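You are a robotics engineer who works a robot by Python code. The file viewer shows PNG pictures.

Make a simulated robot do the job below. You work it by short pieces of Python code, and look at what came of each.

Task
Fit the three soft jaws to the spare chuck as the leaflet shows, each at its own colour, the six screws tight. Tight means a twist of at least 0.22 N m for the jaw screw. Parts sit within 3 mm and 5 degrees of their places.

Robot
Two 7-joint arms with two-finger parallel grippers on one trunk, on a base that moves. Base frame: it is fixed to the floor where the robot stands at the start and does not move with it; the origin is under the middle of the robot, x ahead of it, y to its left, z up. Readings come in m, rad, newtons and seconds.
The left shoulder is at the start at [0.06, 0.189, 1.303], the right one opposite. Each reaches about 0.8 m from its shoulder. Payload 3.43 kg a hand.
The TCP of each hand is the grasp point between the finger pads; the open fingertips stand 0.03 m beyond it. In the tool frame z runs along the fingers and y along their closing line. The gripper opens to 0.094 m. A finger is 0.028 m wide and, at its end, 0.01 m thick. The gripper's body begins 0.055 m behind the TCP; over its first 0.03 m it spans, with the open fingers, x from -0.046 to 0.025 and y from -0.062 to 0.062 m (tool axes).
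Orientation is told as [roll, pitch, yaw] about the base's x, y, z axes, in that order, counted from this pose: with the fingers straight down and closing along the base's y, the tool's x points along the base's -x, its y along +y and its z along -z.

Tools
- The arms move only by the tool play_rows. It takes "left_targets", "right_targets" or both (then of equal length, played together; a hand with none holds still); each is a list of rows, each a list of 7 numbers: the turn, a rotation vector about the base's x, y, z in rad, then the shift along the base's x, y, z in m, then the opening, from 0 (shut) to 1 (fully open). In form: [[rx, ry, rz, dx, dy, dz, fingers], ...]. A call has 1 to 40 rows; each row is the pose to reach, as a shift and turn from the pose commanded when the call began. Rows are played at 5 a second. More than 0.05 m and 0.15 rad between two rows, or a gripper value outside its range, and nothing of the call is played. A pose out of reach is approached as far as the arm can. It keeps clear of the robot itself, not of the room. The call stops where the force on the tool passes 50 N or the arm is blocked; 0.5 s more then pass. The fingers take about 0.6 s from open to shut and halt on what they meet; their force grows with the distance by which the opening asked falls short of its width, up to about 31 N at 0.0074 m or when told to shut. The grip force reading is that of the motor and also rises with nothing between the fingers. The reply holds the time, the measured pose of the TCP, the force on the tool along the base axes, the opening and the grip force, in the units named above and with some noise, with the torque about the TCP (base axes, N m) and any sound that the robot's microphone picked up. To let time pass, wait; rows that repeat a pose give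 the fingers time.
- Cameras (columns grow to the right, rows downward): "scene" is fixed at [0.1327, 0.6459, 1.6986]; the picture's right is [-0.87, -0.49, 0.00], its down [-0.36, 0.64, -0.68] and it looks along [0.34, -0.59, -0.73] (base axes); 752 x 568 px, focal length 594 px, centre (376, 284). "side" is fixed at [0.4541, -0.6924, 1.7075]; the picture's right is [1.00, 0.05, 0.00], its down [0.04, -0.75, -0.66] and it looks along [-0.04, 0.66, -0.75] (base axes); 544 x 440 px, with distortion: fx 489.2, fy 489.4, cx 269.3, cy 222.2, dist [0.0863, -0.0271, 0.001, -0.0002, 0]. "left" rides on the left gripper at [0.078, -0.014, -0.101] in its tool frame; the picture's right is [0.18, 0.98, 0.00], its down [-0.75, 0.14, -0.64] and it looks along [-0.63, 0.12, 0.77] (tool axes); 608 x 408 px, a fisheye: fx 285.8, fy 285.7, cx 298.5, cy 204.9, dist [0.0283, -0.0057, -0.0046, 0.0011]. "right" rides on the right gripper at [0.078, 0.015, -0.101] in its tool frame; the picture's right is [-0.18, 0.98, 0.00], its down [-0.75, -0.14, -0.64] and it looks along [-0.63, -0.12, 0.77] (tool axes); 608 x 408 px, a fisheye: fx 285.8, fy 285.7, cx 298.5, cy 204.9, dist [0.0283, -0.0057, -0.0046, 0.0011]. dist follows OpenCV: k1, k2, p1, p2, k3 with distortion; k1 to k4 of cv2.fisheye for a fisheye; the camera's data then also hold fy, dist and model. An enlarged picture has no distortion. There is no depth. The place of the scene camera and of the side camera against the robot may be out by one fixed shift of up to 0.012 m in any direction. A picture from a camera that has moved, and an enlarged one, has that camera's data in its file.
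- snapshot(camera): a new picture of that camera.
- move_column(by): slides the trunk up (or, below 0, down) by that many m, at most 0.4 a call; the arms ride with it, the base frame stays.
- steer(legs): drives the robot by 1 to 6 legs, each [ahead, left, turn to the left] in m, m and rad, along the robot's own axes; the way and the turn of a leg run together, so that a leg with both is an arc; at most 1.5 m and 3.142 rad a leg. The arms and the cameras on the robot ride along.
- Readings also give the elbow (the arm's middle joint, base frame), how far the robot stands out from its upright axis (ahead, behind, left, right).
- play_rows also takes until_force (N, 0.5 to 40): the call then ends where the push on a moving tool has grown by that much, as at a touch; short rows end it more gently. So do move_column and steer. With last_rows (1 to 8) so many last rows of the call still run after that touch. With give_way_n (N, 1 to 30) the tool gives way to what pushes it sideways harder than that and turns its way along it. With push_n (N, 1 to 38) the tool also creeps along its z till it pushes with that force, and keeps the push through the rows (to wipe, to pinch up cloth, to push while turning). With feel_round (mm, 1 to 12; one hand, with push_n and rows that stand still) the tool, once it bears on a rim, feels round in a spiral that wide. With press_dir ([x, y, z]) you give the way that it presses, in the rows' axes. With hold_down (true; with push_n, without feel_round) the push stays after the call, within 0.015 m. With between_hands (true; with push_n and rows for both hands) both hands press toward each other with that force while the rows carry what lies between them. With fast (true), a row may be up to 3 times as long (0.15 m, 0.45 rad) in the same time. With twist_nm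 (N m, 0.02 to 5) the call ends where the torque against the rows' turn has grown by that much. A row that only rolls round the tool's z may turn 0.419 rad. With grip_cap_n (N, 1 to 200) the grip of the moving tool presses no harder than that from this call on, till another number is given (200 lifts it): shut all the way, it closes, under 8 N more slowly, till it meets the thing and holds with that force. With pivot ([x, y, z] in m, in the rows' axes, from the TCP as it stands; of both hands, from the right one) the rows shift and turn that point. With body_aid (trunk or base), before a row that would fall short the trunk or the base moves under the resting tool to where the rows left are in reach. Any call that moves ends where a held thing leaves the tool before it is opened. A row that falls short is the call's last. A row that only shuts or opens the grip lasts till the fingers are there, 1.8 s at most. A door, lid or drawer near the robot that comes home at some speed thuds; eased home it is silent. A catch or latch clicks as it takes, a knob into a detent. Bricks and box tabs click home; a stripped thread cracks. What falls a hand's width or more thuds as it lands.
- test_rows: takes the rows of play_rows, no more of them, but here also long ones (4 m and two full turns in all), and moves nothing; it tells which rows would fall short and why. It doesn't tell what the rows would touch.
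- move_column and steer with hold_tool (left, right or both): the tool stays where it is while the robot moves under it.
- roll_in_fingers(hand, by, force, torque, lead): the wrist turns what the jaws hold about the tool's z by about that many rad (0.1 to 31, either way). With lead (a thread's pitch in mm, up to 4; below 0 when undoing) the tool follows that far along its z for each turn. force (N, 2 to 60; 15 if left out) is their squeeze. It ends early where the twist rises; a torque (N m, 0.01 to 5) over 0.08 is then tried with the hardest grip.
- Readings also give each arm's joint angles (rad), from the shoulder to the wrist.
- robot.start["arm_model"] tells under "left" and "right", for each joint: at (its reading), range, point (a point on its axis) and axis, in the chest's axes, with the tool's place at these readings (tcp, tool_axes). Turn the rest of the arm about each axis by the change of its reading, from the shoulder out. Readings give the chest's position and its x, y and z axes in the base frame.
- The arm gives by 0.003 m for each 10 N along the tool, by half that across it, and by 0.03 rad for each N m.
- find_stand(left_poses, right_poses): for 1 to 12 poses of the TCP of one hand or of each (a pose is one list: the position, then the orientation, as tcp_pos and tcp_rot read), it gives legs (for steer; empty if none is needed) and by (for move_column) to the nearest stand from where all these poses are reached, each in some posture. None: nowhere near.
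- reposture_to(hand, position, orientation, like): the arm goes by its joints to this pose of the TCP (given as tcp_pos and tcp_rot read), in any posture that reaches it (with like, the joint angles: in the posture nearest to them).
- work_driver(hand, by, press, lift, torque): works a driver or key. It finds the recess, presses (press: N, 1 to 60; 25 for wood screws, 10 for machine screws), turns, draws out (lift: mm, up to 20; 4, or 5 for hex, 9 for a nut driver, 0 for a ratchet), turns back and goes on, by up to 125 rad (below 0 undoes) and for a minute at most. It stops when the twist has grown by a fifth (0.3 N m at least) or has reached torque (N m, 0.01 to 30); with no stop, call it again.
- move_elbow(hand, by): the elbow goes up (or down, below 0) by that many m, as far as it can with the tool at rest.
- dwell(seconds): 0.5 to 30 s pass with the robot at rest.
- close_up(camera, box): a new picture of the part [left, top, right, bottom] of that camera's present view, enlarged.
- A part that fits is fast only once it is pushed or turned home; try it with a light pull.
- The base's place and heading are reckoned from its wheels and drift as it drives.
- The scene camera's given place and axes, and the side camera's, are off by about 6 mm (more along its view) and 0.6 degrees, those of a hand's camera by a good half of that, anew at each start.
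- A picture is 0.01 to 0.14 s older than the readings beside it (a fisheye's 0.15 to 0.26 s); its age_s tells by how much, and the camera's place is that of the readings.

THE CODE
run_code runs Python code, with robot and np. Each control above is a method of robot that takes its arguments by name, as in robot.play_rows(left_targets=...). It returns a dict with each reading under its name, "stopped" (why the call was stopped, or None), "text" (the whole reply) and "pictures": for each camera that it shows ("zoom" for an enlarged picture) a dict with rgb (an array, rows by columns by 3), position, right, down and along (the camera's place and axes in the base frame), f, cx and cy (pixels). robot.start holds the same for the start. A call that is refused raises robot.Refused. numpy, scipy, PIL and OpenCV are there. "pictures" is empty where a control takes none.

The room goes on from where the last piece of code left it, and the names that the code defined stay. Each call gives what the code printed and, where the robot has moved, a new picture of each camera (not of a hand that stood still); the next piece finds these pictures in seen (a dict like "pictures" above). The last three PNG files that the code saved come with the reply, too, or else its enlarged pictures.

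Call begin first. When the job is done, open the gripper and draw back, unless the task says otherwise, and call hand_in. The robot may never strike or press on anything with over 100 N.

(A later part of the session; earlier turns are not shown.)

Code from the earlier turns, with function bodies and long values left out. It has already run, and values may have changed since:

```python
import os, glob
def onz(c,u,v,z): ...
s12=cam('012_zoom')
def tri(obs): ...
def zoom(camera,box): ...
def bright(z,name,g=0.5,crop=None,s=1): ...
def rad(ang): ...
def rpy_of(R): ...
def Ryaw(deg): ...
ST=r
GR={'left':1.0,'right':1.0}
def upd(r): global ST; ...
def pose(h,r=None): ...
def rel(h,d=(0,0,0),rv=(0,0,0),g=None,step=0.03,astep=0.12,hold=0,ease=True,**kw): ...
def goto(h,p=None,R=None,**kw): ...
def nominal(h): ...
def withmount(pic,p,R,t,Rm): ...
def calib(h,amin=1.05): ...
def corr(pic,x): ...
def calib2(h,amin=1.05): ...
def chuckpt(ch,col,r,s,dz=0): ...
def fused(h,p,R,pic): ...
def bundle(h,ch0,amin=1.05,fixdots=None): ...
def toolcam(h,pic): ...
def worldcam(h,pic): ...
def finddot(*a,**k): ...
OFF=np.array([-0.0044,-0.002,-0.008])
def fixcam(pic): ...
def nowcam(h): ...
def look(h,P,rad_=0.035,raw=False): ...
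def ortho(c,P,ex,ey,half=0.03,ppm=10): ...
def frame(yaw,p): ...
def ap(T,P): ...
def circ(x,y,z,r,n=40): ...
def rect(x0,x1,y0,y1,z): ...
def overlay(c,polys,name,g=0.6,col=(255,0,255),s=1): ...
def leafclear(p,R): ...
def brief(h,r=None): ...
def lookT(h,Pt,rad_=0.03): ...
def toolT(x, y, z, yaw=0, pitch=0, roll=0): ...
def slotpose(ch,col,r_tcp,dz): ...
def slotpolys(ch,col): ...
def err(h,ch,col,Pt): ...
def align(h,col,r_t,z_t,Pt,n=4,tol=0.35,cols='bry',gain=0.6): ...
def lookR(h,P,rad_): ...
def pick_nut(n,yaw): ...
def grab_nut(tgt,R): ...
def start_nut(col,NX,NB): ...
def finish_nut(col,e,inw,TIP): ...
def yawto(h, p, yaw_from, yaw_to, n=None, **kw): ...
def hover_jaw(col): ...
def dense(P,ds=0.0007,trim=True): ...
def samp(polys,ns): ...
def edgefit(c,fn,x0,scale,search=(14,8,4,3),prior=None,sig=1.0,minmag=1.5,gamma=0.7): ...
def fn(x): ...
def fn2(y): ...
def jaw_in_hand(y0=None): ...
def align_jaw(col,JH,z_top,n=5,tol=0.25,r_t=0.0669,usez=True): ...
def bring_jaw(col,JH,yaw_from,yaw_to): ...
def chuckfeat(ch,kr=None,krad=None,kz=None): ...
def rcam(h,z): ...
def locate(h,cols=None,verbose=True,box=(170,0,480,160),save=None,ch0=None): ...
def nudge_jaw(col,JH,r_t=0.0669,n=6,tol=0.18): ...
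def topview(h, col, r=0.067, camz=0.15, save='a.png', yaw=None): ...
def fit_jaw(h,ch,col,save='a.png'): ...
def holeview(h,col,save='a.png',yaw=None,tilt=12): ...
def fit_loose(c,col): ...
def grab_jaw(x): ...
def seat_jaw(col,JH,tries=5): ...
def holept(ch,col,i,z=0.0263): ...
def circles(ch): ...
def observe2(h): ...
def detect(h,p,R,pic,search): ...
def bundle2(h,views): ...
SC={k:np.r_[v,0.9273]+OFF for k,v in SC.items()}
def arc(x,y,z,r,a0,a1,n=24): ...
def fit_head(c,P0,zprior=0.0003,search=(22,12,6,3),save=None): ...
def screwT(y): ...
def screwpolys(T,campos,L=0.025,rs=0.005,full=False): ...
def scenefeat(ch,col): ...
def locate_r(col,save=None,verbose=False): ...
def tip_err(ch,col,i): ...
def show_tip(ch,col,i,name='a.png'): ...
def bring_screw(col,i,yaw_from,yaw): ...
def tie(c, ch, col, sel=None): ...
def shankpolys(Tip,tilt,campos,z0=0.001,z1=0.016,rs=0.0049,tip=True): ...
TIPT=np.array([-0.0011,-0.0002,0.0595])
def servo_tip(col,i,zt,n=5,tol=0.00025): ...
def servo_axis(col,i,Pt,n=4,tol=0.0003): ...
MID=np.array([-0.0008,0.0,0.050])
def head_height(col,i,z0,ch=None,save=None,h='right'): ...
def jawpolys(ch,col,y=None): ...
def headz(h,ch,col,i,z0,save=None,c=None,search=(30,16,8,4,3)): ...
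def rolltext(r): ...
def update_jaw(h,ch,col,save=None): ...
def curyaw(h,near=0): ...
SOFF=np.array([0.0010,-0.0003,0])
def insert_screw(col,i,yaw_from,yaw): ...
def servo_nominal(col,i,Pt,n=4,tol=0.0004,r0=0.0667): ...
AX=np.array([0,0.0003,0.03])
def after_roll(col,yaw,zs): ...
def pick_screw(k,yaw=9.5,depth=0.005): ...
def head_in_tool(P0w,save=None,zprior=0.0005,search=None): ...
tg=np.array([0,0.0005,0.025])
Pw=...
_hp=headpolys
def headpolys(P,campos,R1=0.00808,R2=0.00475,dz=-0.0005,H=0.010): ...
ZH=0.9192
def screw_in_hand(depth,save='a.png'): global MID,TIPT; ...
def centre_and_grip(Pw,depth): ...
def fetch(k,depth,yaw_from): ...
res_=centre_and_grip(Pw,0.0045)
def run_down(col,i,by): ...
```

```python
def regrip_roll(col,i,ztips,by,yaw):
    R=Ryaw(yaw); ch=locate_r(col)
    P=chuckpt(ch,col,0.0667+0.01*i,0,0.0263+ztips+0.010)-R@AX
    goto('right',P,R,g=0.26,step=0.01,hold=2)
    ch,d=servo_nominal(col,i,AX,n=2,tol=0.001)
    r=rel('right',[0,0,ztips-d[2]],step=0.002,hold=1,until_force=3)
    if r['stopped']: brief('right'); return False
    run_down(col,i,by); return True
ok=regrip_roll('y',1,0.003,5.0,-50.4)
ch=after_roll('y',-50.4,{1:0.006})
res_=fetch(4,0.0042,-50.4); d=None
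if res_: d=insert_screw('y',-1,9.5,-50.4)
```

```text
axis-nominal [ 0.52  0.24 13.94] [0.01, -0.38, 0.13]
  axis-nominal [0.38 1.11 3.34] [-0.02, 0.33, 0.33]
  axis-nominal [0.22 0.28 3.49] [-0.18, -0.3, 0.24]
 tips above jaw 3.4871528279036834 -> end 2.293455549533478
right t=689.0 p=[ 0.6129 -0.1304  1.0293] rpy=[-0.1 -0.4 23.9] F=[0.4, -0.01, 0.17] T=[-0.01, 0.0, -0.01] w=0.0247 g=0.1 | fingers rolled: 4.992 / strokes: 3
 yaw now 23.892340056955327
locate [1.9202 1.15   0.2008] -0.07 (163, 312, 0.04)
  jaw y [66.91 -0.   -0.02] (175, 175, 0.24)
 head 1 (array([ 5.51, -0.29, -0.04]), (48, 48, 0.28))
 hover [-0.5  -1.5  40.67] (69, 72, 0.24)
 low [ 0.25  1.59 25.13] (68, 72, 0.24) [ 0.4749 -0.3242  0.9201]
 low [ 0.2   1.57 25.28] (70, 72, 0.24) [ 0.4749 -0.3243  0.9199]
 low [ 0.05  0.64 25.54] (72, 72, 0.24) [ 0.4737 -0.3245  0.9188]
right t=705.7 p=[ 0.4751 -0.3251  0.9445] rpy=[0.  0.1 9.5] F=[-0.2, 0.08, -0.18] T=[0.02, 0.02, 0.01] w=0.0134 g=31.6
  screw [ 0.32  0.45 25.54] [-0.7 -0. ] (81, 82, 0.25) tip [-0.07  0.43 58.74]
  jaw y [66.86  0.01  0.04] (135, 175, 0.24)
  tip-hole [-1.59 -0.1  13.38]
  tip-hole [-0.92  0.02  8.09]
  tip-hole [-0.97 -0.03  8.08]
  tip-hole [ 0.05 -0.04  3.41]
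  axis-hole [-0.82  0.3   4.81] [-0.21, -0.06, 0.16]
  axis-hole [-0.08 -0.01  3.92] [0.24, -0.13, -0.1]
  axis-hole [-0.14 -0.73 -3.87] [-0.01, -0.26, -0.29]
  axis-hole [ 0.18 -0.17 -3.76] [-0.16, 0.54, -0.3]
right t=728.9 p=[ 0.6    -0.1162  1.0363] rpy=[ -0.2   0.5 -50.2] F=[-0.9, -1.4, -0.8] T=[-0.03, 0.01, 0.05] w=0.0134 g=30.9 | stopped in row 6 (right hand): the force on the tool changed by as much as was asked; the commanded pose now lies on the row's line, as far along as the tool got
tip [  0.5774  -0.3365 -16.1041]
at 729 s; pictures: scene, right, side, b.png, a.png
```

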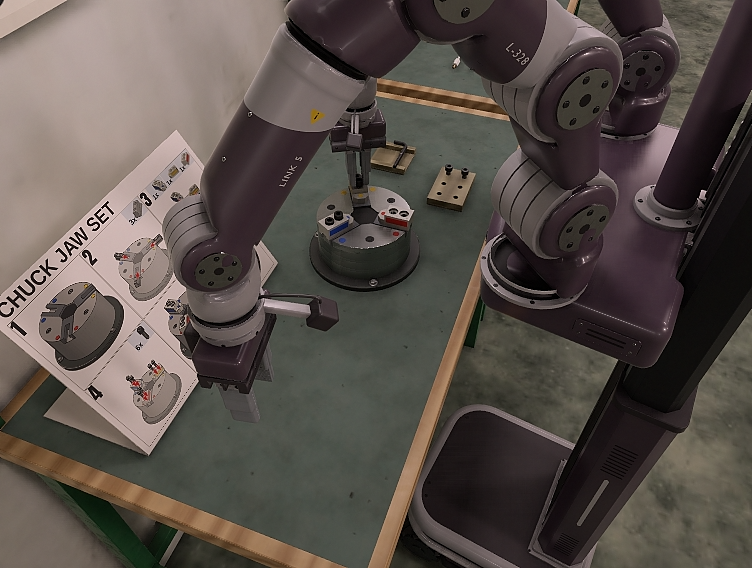

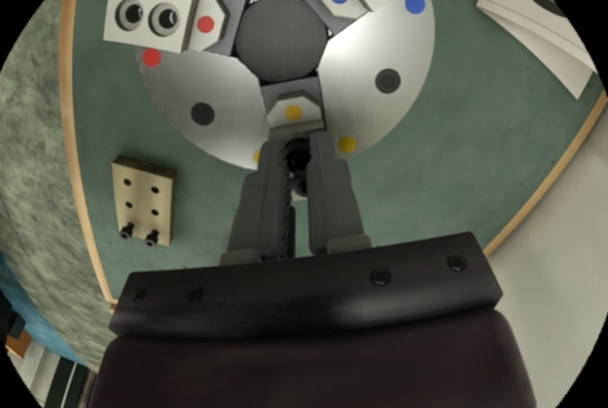

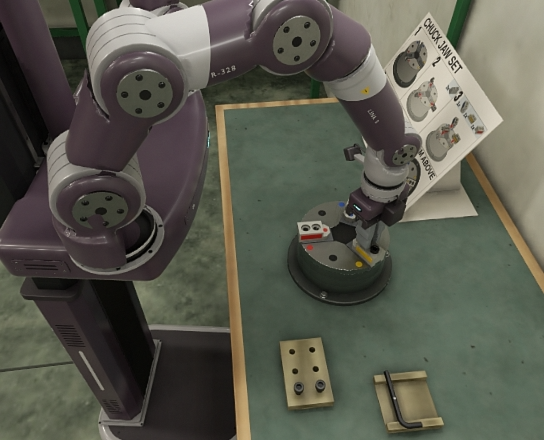

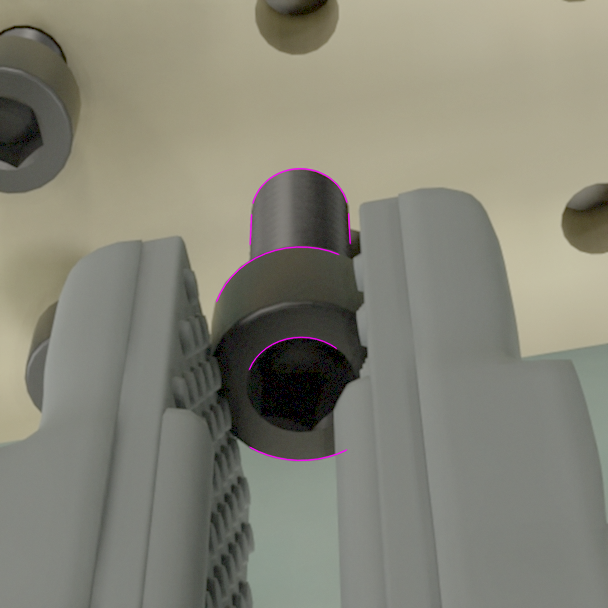

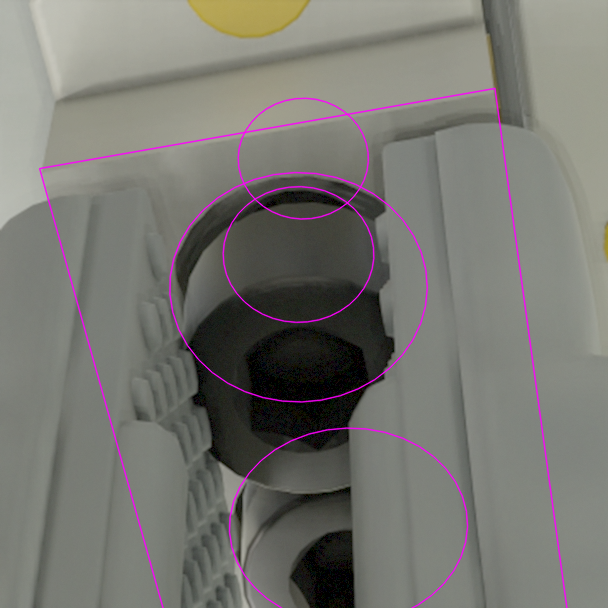

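```python
run_down('y',-1,6.0)
ch=after_roll('y',-50.4,{1:0.0055,-1:0.0105}); print(ST['chest position'])
os.replace('a.png','c.png')
res_=fetch(5,0.0045,-50.4); d=None
if res_: d=insert_screw('r',1,9.5,189.6-8)
```

```text
axis-nominal [ 0.67 -0.52  7.6 ] [-0.85, -1.21, -0.86]
  axis-nominal [-0.27  0.23  7.55] [0.86, -0.85, -0.7]
 tips above jaw 7.554107200683835 -> end 6.121670466639589
right t=753.9 p=[ 0.5988 -0.1163  1.0347] rpy=[ -0.2  -0.2 -34.1] F=[0.14, -0.01, -0.07] T=[-0.01, -0.04, 0.0] w=0.0230 g=0.0 | fingers rolled: 6.004 / strokes: 3
 yaw now -34.14828458979706
locate [0.5004 1.4027 0.0666] 0.04 (171, 312, 0.22)
  jaw y [67.22  0.03 -0.04] (161, 175, 0.24)
 head 1 (array([ 5.14, -0.42,  0.01]), (48, 48, 0.35))
 head -1 (array([11.88, -0.75,  1.06]), (46, 48, 0.28))
[0.1523, -0.0785, 1.2814]
 hover [-1.37  0.67 38.66] (70, 72, 0.23)
 low [ 0.69 -0.07 25.09] (72, 72, 0.21) [ 0.5151 -0.3551  0.9189]
 low [-0.15  0.37 25.67] (72, 72, 0.25) [ 0.5152 -0.3546  0.9196]
right t=767.3 p=[ 0.5153 -0.355   0.9455] rpy=[0.2 0.2 9.5] F=[-0.25, 0.18, -0.03] T=[0.0, 0.02, 0.02] w=0.0131 g=30.9
  screw [ 0.17  0.38 25.67] [-0.4 -0. ] (80, 82, 0.25) tip [-0.05  0.37 58.86]
  jaw r [66.75 -0.03  0.02] (175, 175, 0.27)
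  tip-hole [ 0.18  0.06 13.69]
  tip-hole [-0.7   0.31  8.07]
  tip-hole [-0.67  0.31  8.07]
  tip-hole [ 0.4  -0.27  3.  ]
  tip-hole [-0.2   0.35  2.56]
  tip-hole [0.27 0.   2.41]
  axis-hole [-0.8   0.29  4.5 ] [-0.23, 0.38, -0.26]
  axis-hole [ 0.14 -0.18  5.  ] [-0.23, -0.41, -0.25]
  axis-hole [ 1.04 -0.14 -3.29] [-0.02, -0.36, -0.67]
  axis-hole [ 0.19 -0.09 -3.1 ] [0.1, 0.03, -0.32]
right t=795.6 p=[ 0.4865 -0.0846  1.0364] rpy=[   0.2    0.3 -178.5] F=[-0.5, 0.8, -0.2] T=[0.01, 0.02, 0.02] w=0.0131 g=31.0 | stopped in row 6 (right hand): the force on the tool changed by as much as was asked; the commanded pose now lies on the row's line, as far along as the tool got
tip [  0.1307  -0.3264 -16.5752]
at 796 s; pictures: scene, right, side, c.png, b.png, a.png
```

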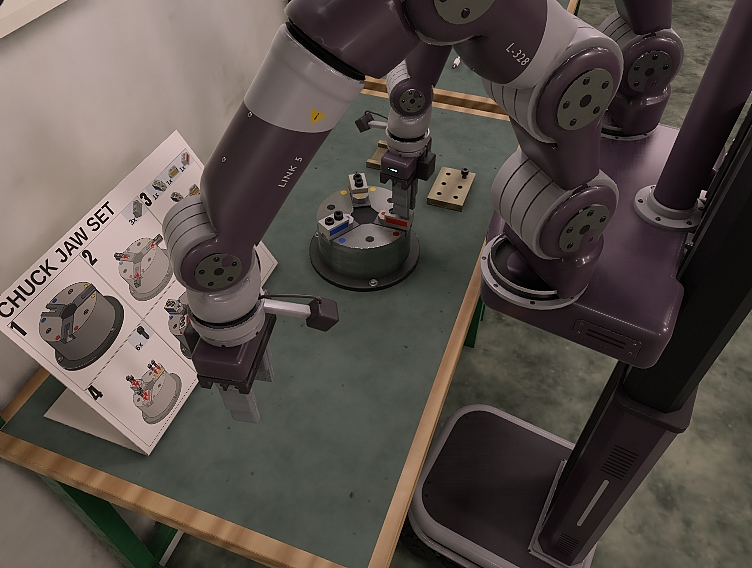

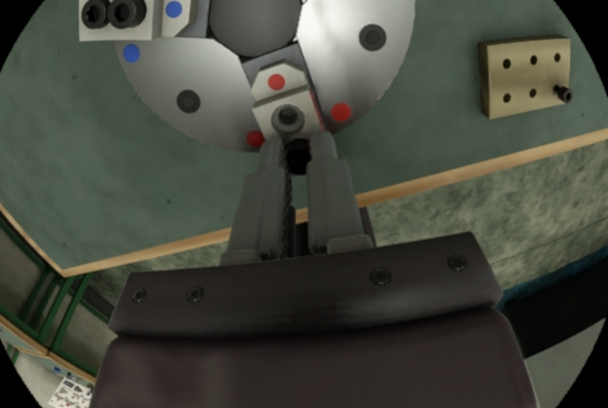

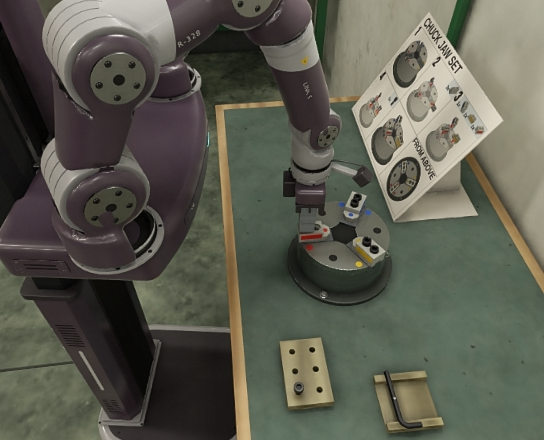

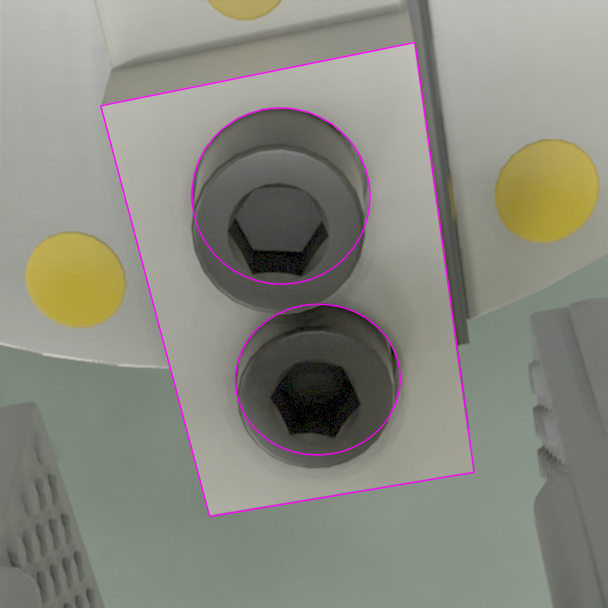

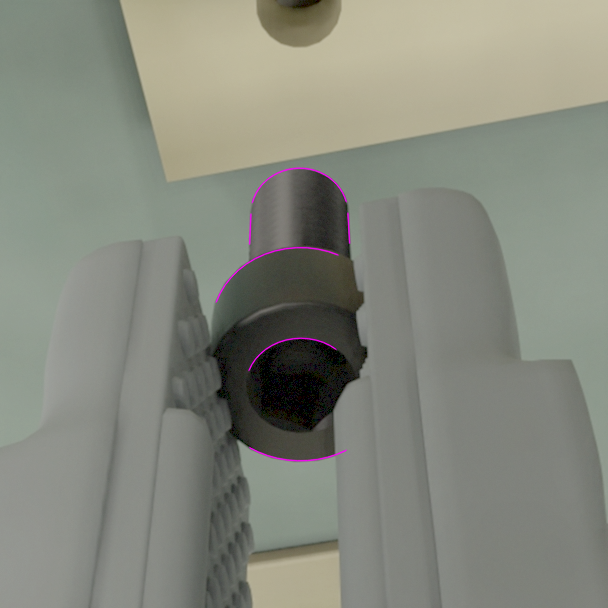

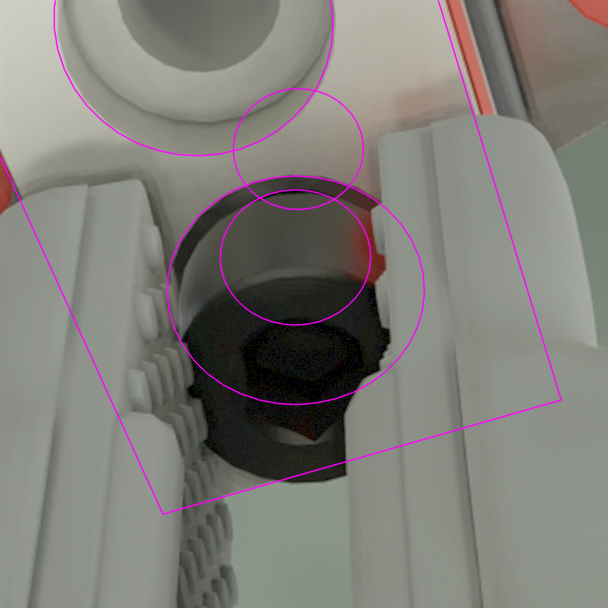

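```python
run_down('r',1,12.6)
r=upd(robot.roll_in_fingers(hand='right',by=12.0,force=15,lead=1.5)); brief('right'); GR['right']=r['right_gripper_width']/0.094
ch=after_roll('r',181.6,{1:0.006})
os.replace('a.png','c.png')
res_=fetch(6,0.0042,181.6); d=None
if res_: d=insert_screw('r',-1,9.5,181.6)
```

```text
axis-nominal [-0.02 -0.15  7.27] [-0.38, 0.42, -0.76]
 tips above jaw 7.267819501854844 -> end 4.259702360361928
right t=832.9 p=[ 0.4858 -0.0863  1.0331] rpy=[-1.  -0.1 -0.5] F=[-0.04, 0.04, -0.4] T=[-0.03, 0.0, 0.01] w=0.0227 g=0.1 | fingers rolled: 12.601 / strokes: 5
right t=876.6 p=[ 0.4858 -0.0859  1.0307] rpy=[-1.2  0.1 31.2] F=[0.13, -0.12, -0.04] T=[0.01, 0.0, 0.03] w=0.0227 g=0.0 | fingers rolled: 12.008 / strokes: 6
 yaw now 31.226199834629874
locate [ 0.7455 -0.5588  1.1449] -0.13 (188, 312, 0.24)
  jaw r [67.12  0.2  -0.1 ] (174, 175, 0.27)
 head 1 (array([ 4.35, -0.5 ,  0.41]), (48, 48, 0.32))
 hover [-1.28 -1.11 39.41] (70, 72, 0.22)
 low [ 0.08  0.25 25.42] (71, 72, 0.25) [ 0.4802 -0.3606  0.9192]
right t=898.1 p=[ 0.4806 -0.3609  0.9444] rpy=[0.2 0.3 9.8] F=[0.06, 0.21, 0.39] T=[0.0, 0.02, 0.01] w=0.0136 g=30.6
  screw [-0.21  0.41 25.41] [-0.4 -1. ] (81, 82, 0.25) tip [-0.44 -0.15 58.61]
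  jaw r [67.08  0.15 -0.14] (145, 175, 0.47)
  tip-hole [-1.78 -1.27 14.19]
  tip-hole [-0.33  0.16  8.09]
  tip-hole [-0.31  0.17  8.09]
  tip-hole [-1.4  -0.    2.88]
  tip-hole [0.1  0.11 3.12]
  axis-hole [ 0.79 -0.95  4.39] [0.15, -0.26, 0.01]
  axis-hole [ 0.21 -0.42  4.67] [0.62, -0.04, -0.13]
  axis-hole [-0.21  0.59 -4.14] [-0.14, -0.14, -0.39]
  axis-hole [-0.39 -0.26 -3.92] [0.29, -0.14, -0.47]
right t=926.5 p=[ 0.5064 -0.0833  1.0343] rpy=[  -0.1   -0.1 -178.4] F=[1.1, -0.7, -1.1] T=[-0.06, -0.03, -0.01] w=0.0136 g=30.7 | stopped in row 9 (right hand): the force on the tool changed by as much as was asked; the commanded pose now lies on the row's line, as far along as the tool got
tip [ -0.5988  -0.0965 -16.6814]
at 927 s; pictures: scene, right, side, c.png, b.png, a.png
```

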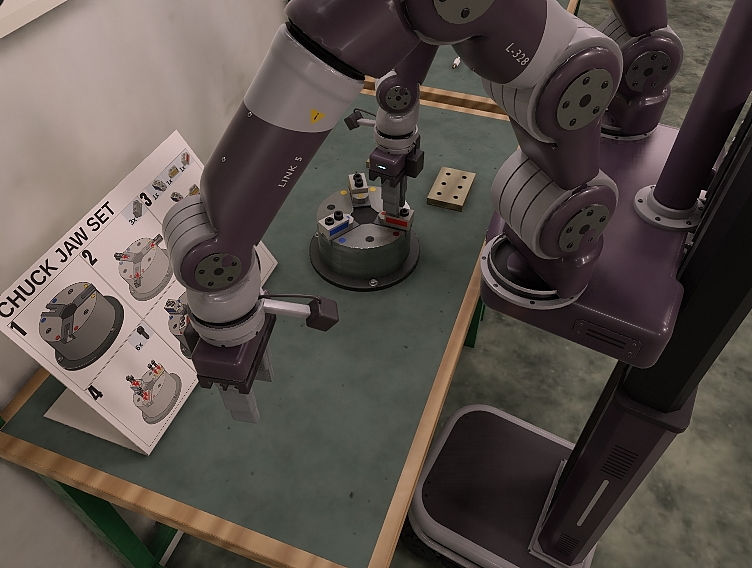

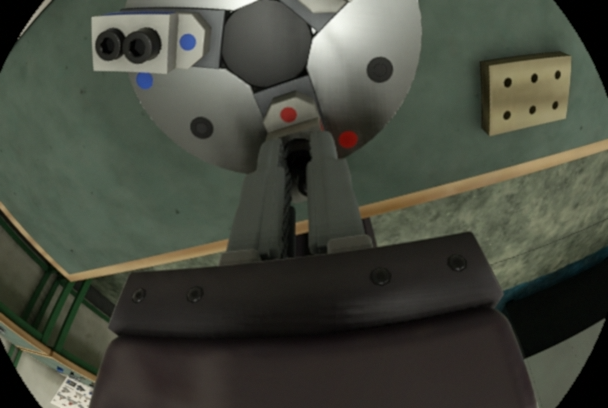

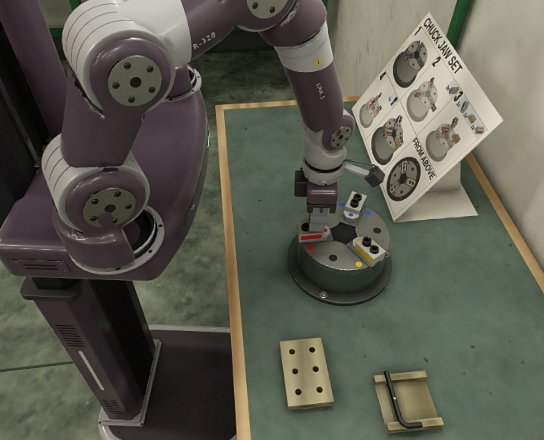

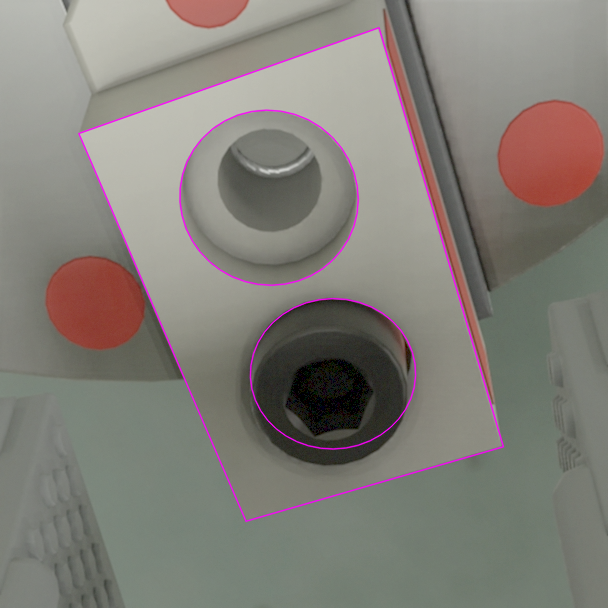

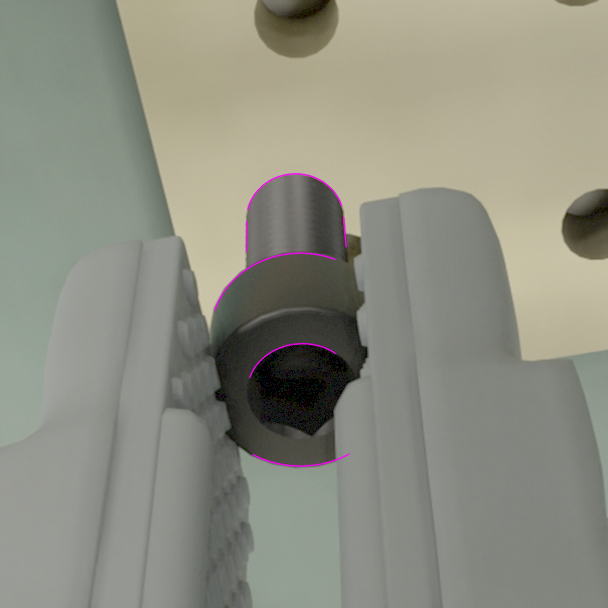

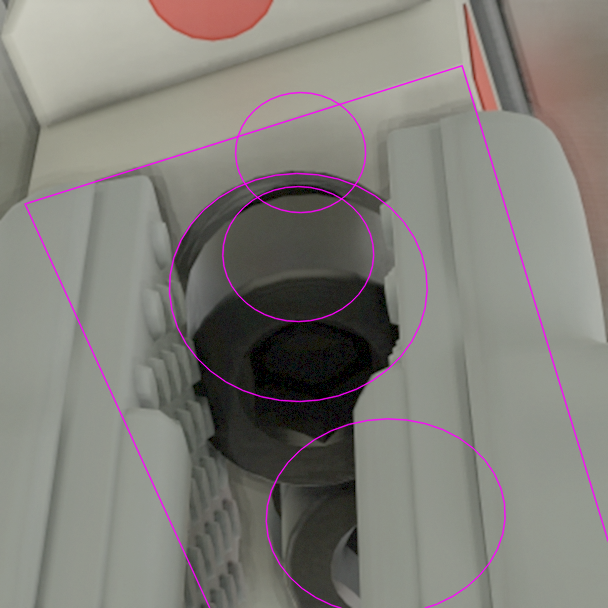

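```python
rel('right',g=0.25,hold=2); rel('right',[0,0,0.0012],step=0.002,hold=1)
ch,d=servo_nominal('r',-1,AX,n=3,tol=0.0005)
if d[2]>0.0074:
    r=upd(robot.roll_in_fingers(hand='right',by=6.3,force=15,lead=1.5)); brief('right'); GR['right']=r['right_gripper_width']/0.094
    ch=after_roll('r',181.6,{1:0.0055,-1:0.0105})
    kz1=zoom('scene',[360,130,425,182]); kz2=zoom('side',[368,362,450,438])
    bright(kz1,'b.png',0.55); bright(kz2,'c.png',0.55)
```

```text
axis-nominal [-0.56 -0.46  7.65] [0.51, -0.04, -0.02]
  axis-nominal [-0.55 -0.44  7.67] [-0.06, 0.32, -0.11]
  axis-nominal [ 0.08 -0.78  7.9 ] [0.02, -0.16, -0.53]
  axis-nominal [0.38 0.26 7.41] [0.08, -0.11, 0.34]
right t=949.8 p=[ 0.5072 -0.0811  1.0352] rpy=[-0.1  0.2  0.6] F=[0.0, -0.22, -0.32] T=[-0.03, 0.0, 0.0] w=0.0228 g=0.0 | fingers rolled: 6.301 / strokes: 3
 yaw now 0.5729577951308231
locate [-0.1386 -0.5657  0.9485] -0.19 (196, 312, 0.25)
  jaw r [66.74 -0.   -0.1 ] (162, 175, 0.29)
 head 1 (array([5.5 , 0.03, 0.13]), (45, 48, 0.27))
 head -1 (array([11.71,  0.84,  0.02]), (48, 48, 0.14))
at 959 s; pictures: scene, right, side, a.png, b.png, c.png
```

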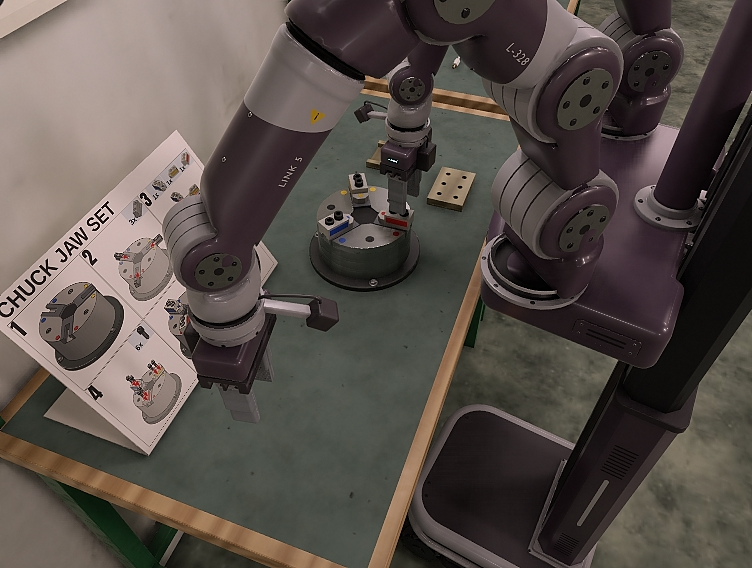

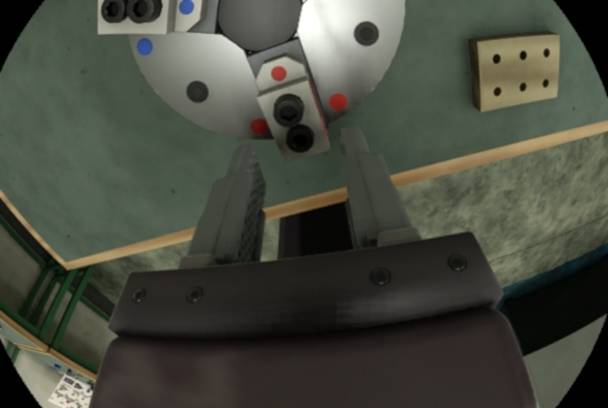

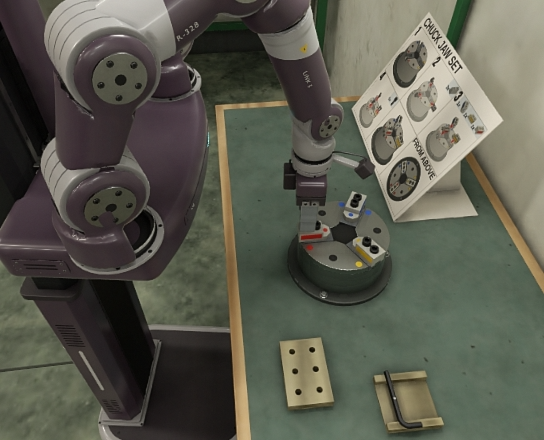

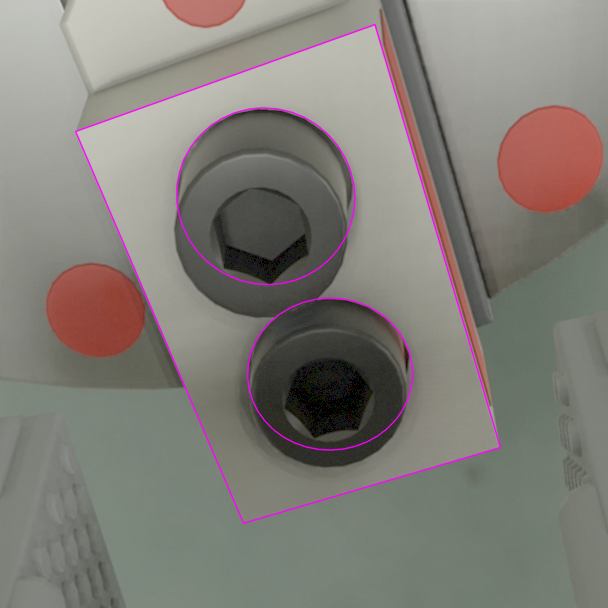

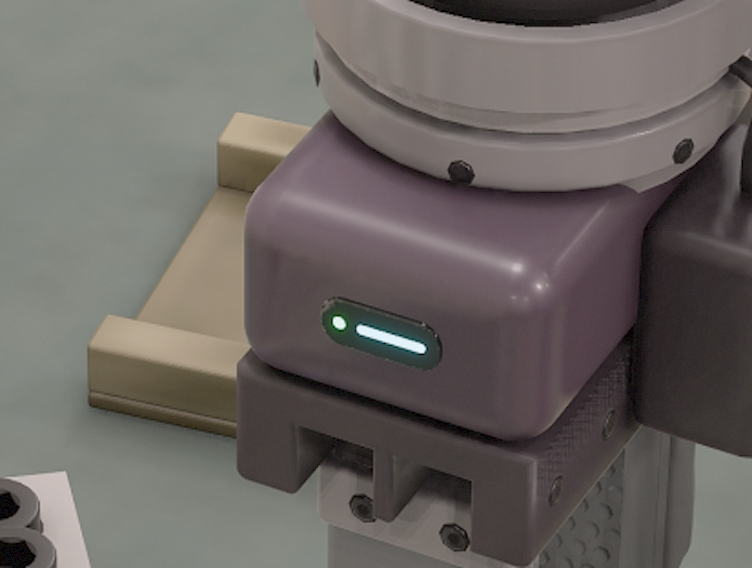

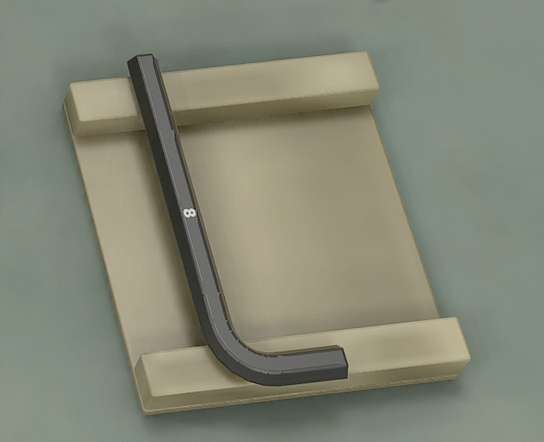

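```python
rel('right',[0,0,0.04])
K0=np.array([0.6401,-0.3609,0.9095])+OFF+[0.001,0,0]
yawto('right',np.r_[K0[:2]+[-0.003,0.02],1.05],181.6,99.5)
goto('right',np.r_[K0[:2]+[-0.003,0.02],0.985],Ryaw(99.5),g=0.6,hold=2); brief('right')
ck=look('right',K0,0.07); overlay(ck,[],'a.png',0.5)
ck2=look('side',K0,0.07); overlay(ck2,[],'b.png',0.5);
```

```text
right t=964.1 p=[ 0.6339 -0.3423  0.9832] rpy=[ 0.2  0.1 99.4] F=[0.21, -0.5, -0.22] T=[0.01, -0.03, -0.01] w=0.0568 g=0.0
at 964 s; pictures: scene, right, side, a.png, b.png
```

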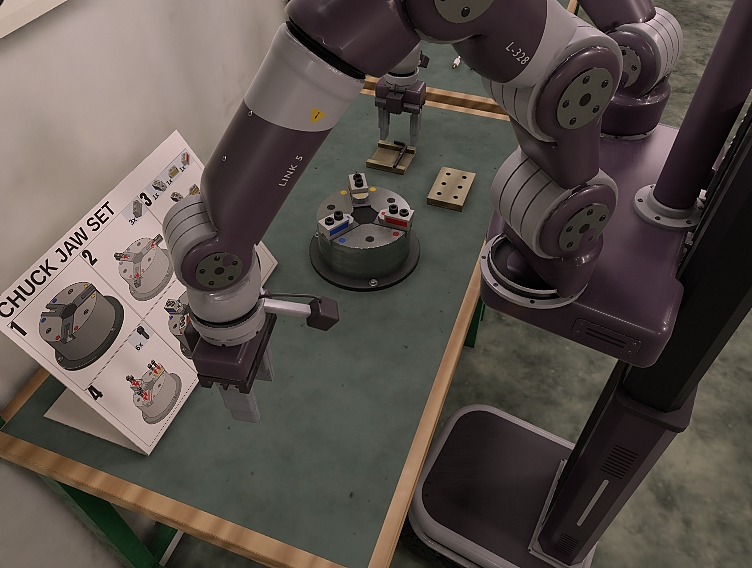

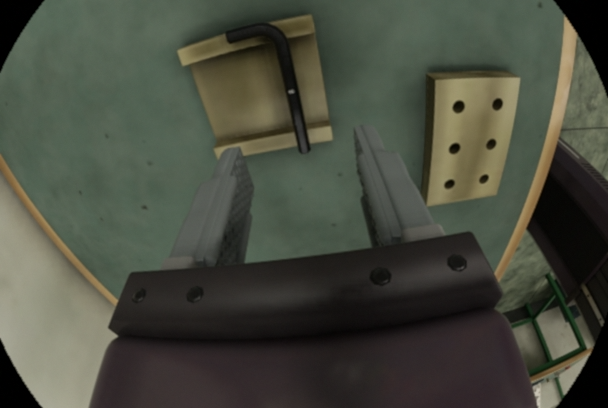

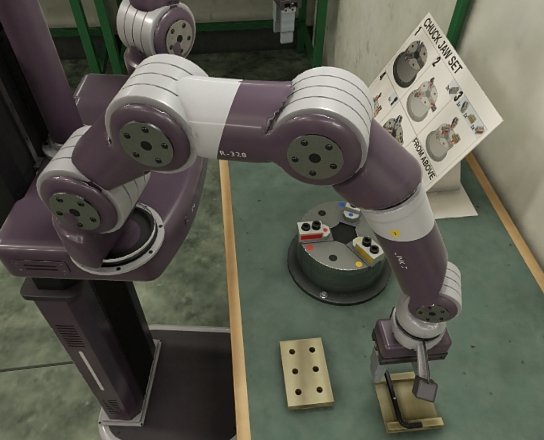

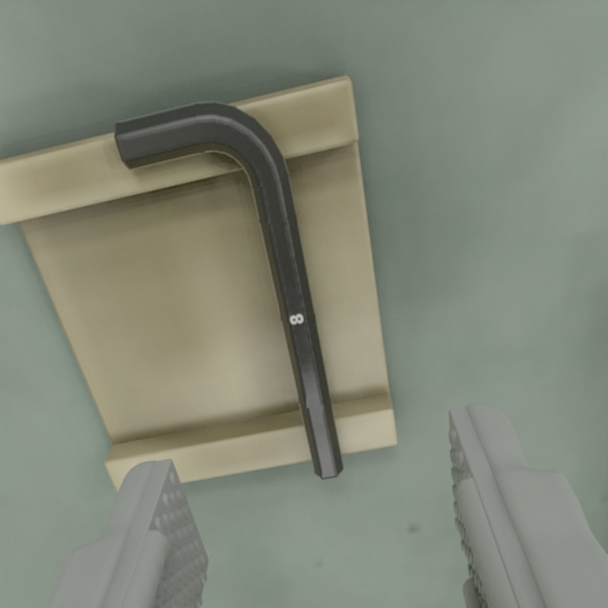

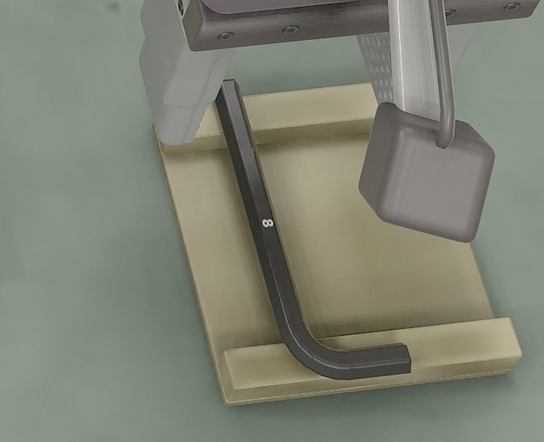

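```python
s12f=fixcam(s12); kz2f=fixcam(kz2)
P8=tri([(ck,296,319),(s12f,266,174),(kz2f,189,212)]); print('8',P8)
print('8 (fixed only)',tri([(s12f,266,174),(kz2f,189,212)]))
zt_=0.9048
Ptip=onz(ck,330,477,zt_); P8t=onz(ck,296,319,zt_); Psh=onz(ck,116,141,zt_); Psh2=onz(ck,190,128,zt_)
ax=Ptip-P8t; ax/=np.linalg.norm(ax); sd=np.array([ax[1],-ax[0],0]); print(Ptip,P8t,np.degrees(np.arctan2(ax[1],ax[0])))
for nm,P in [('short end',Psh),('short mid',Psh2),('8',P8t)]: print(nm,(P-Ptip)@ax*1000,(P-Ptip)@sd*1000)
print('rail corner',tri([(ck,397,444),(kz2f,69,83)]),tri([(ck,349,76),(kz2f,151,394)]))
for nm,uv in [('near rail outer',(397,444)),('near rail inner',(392,409)),('far rail inner',(358,140)),('far rail outer',(349,76))]:
    P=onz(ck,*uv,0.8968); print(nm,(P-Ptip)@ax*1000,(P-Ptip)@sd*1000)
def Rax(z,x): z=np.array(z,float); z/=np.linalg.norm(z); x=np.array(x,float); x-=z*(x@z); x/=np.linalg.norm(x); return np.c_[x,np.cross(z,x),z]
s2=np.sqrt(.5)
RRh=Rax([0,s2,-s2],[0,s2,s2]); RLh=Rax([0,-s2,-s2],[1,0,0])
for H in ([0.50,-0.08,1.15],[0.55,-0.08,1.15],[0.50,-0.08,1.22]):
    H=np.array(H); pr=H-0.025*RRh[:,2]; pl=H+0.062*RRh[:,0]
    print(H,robot.find_stand(left_poses=[[*pl,*rpy_of(RLh)],[*(pl-0.06*RLh[:,2]),*rpy_of(RLh)]],right_poses=[[*pr,*rpy_of(RRh)],[*(pr-0.05*RRh[:,2]),*rpy_of(RRh)]])['text'].replace('\n',' '))
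```

```text
8 (array([ 0.6367, -0.3634,  0.9046]), [1.2, 0.55, 0.87])
8 (fixed only) (array([ 0.6359, -0.3631,  0.905 ]), [0.03, 0.03])
[ 0.6298 -0.3181  0.9048] [ 0.6378 -0.3639  0.9048] 100.01614689354265
short end -91.15703049397925 30.363356766905074
short mid -90.12921185883008 13.766810133502522
8 -46.44744680789207 6.95361524853289e-16
rail corner (array([ 0.6087, -0.3206,  0.8905]), [0.32, 0.32]) (array([ 0.6232, -0.4112,  0.8964]), [1.43, 1.43])
near rail outer -2.4598798454079125 -21.11566223331707
near rail inner -13.788315431117091 -21.071094358749477
far rail inner -79.78799302226862 -21.801810695296346
far rail outer -91.60683284220319 -21.73816464885235
[ 0.5  -0.08  1.15] legs: [] by: 0.0
[ 0.55 -0.08  1.15] legs: [] by: 0.0
[ 0.5  -0.08  1.22] legs: [] by: 0.0
at 964 s; pictures: scene, side
```

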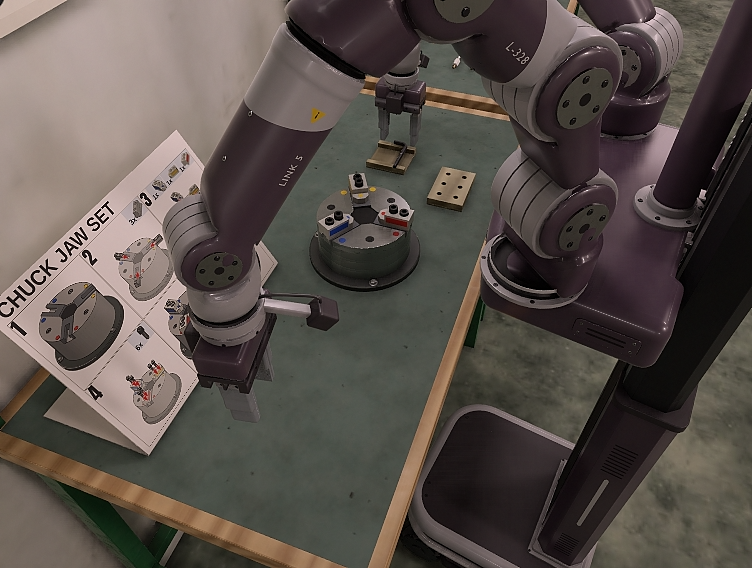

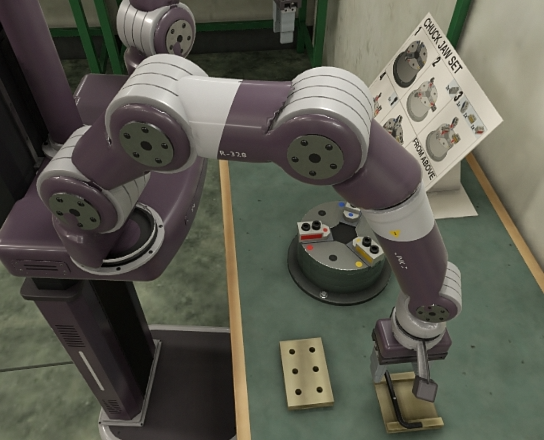

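```python
kz3=look('scene',K0,0.06); overlay(kz3,[],'a.png',0.5)
print('tip',tri([(ck,330,477),(kz2f,141,55)]),tri([(s12f,228,246),(kz2f,141,55)]))
print('short end',tri([(ck,118,147),(kz2f,346,358)]),tri([(s12f,228,102),(kz2f,346,358)]))
print('near rail',tri([(s12f,291,252),(kz2f,79,108)]),tri([(s12f,283,264),(kz2f,69,83)]),tri([(s12f,66,220),(kz2f,368,52)]))
print('far rail',tri([(s12f,353,141),(kz2f,151,394)]),tri([(s12f,143,98),(kz2f,470,358)]))
```

```text
tip (array([ 0.6296, -0.3125,  0.8949]), [0.04, 0.04]) (array([ 0.6276, -0.3166,  0.9033]), [0.07, 0.07])
short end (array([ 0.674 , -0.4016,  0.9064]), [0.86, 0.86]) (array([ 0.6735, -0.4007,  0.9038]), [0.41, 0.41])
near rail (array([ 0.6087, -0.3315,  0.8982]), [0.68, 0.68]) (array([ 0.6073, -0.3237,  0.8978]), [0.03, 0.03]) (array([ 0.6951, -0.309 ,  0.8963]), [0.37, 0.37])
far rail (array([ 0.6218, -0.4105,  0.8969]), [0.2, 0.2]) (array([ 0.7096, -0.396 ,  0.8963]), [0.1, 0.1])
at 964 s; pictures: a.png
```

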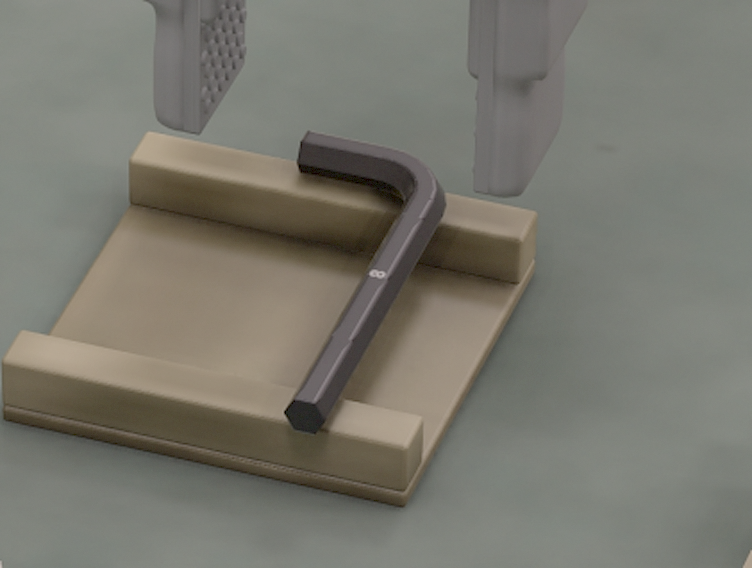

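```python
KTIP=np.array([0.6290,-0.3177,0.9008]); KYAW=99.8; KAX=rad(KYAW)
# key model: origin at tip on the axis, x toward the bend, z up when lying, short arm toward +y
def keypolys(T,z=0.004,w=0.0023):
    Rb=0.012; Lk=0.090; out=[]
    for s in (-1,1):
        a=np.radians(np.linspace(0,90,7)); r=Rb-s*w
        out.append(ap(T,np.vstack([[0,s*w,z],np.c_[Lk-Rb+r*np.sin(a),Rb-r*np.cos(a),np.full(7,z)],[Lk-s*w,0.0305,z]])))
    return out
def keyoutline(T): 
    return keypolys(T,0,0.0046)+keypolys(T)
TK0=frame(KYAW+180,KTIP); overlay(ck,keyoutline(TK0),'a.png',0.5)
KPICK=np.r_[(KTIP-0.034*KAX)[:2],0.9250]
goto('right',KPICK+[0,0,0.022],Ryaw(KYAW),g=0.3,step=0.015,hold=2)
c=lookR('right',KTIP-0.045*KAX,0.055); overlay(c,keyoutline(TK0),'a.png',0.5)
r=goto('right',KPICK,Ryaw(KYAW),step=0.004,hold=1,until_force=3); brief('right')
c=lookR('right',KTIP-0.045*KAX,0.055); overlay(c,keyoutline(TK0),'b.png',0.5);
```

```text
right t=967.6 p=[ 0.6353 -0.3492  0.9258] rpy=[ 0.2  0.1 99.9] F=[1.1, 0.5, 0.4] T=[0.01, 0.03, 0.03] w=0.0287 g=0.0
at 968 s; pictures: scene, right, side, a.png, b.png
```

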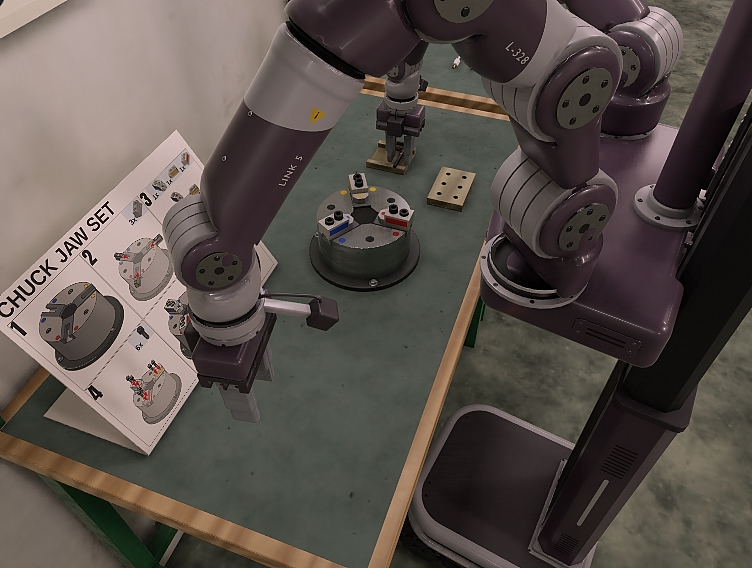

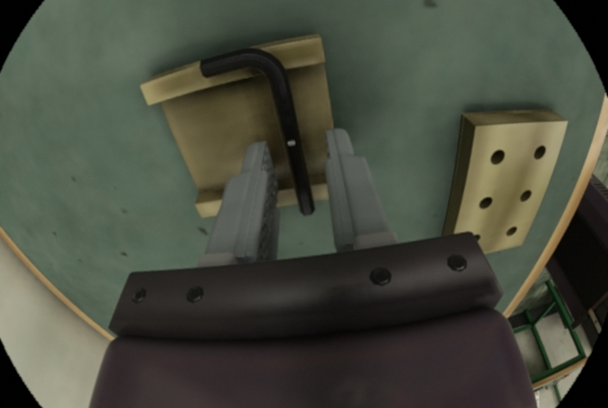

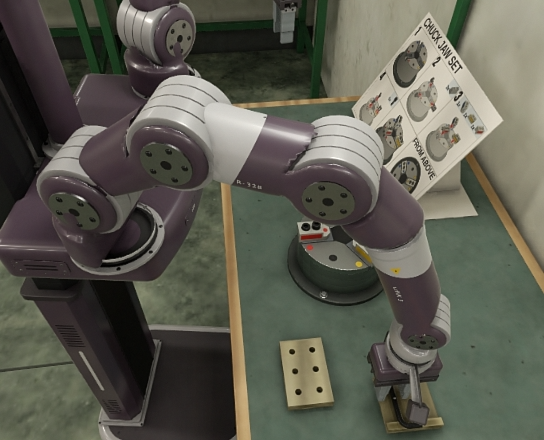

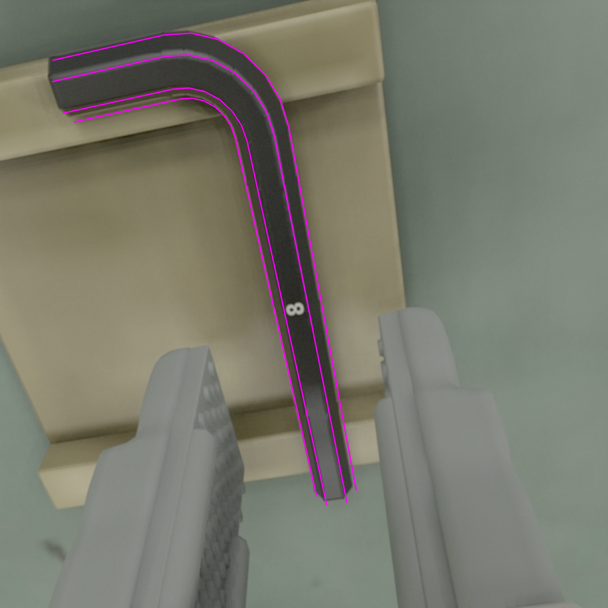

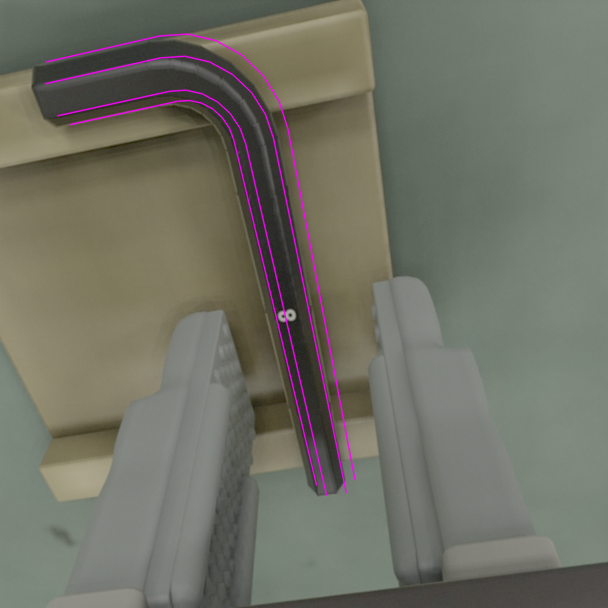

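```python
def keyT(y):  # key in the right tool frame: x,y,z of tip, yaw,pitch,roll
    return toolT(y[0],y[1],y[2],y[3],y[4],y[5])
def keysil(T,campos,x0=0.0,x1=0.078,short=True,sx0=0.012):
    # silhouette edges of the two straight hex parts
    cl=np.linalg.solve(T,np.r_[campos,1])[:3]; out=[]; a=np.radians(np.arange(6)*60); H=0.00462*np.c_[np.cos(a),np.sin(a)]
    def sil(c2):
        ang=np.arctan2((H-c2)@np.array([c2[1],-c2[0]]),-(H-c2)@c2); return H[ang.argmin()],H[ang.argmax()]
    for h in sil(cl[[1,2]]): out.append(np.array([[x0,h[0],h[1]],[x1,h[0],h[1]]]))
    if short:
        for h in sil(np.array([cl[0]-0.090,cl[2]])): out.append(np.array([[0.090+h[0],sx0,h[1]],[0.090+h[0],0.030,h[1]]]))
        out.append(np.array([[0.0877,0.0308,0.004],[0.0923,0.0308,0.004]]))
    return [ap(T,q) for q in out]
def key_in_right(y0,save='a.png',prior=(0.01,0.01,0.0005,2,1,2),x0=0.0):
    upd(robot.dwell(seconds=0.5)); ct,_=lookT('right',[0.012,0,0.024],0.055)
    T0=keyT(y0); base=[np.linalg.solve(T0,np.c_[q,np.ones(len(q))].T).T[:,:3] for q in keysil(T0,ct['position'],x0=x0)]
    f=lambda y:[ap(keyT(y),q) for q in base]
    y,q=edgefit(ct,f,y0,[1e-3]*3+[1]*3,search=(16,10,5,3),prior=prior,minmag=2,gamma=0.6); print('key',np.round(y[:3]*1000,2),np.round(y[3:],1),q)
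    overlay(ct,f(y)+keypolys(keyT(y)),save,0.5); return y
KY=key_in_right([-0.034,-0.001,0.0245,0,0,0])
for i in range(3):
    if abs(KY[1]-0.0004)<0.0006: break
    p,R=pose('right'); rel('right',R[:,1]*(KY[1]-0.0004)*0.8,step=0.002,hold=1); KY=key_in_right(np.r_[KY[0],0.0002,KY[2:]])
KY0=KY.copy(); KPICK_READ=pose('right')
rel('right',g=0.15,hold=1); rel('right',g=0.0,hold=3); brief('right')
r=rel('right',[0,0,0.015],step=0.004,hold=1); brief('right')
KY=key_in_right(np.r_[KY[0],0.0004,KY[2:]],'b.png',prior=(0.01,0.001,0.0003,1,2,5),x0=0.05)
c=look('scene',K0+[0,0,0.015],0.06); overlay(c,[],'c.png',0.5);
```

```text
key [-33.58   0.83   7.96] [ 0.6  8.8 39.3] (235, 281, 0.46)
right t=970.1 p=[ 0.6354 -0.3493  0.9258] rpy=[-0.1  0.1 99.9] F=[0.25, 0.16, 0.84] T=[-0.11, -0.04, 0.0] w=0.0080 g=30.8
right t=971.8 p=[ 0.6348 -0.3502  0.9418] rpy=[-0.1  0.  99.8] F=[-0.1, -0.3, 0.7] T=[-0.01, -0.01, 0.05] w=0.0080 g=31.3
key [-34.03   2.08   7.95] [ 1.2 13.1 42.9] (129, 139, 0.31)
at 972 s; pictures: scene, right, side, a.png, b.png, c.png
```

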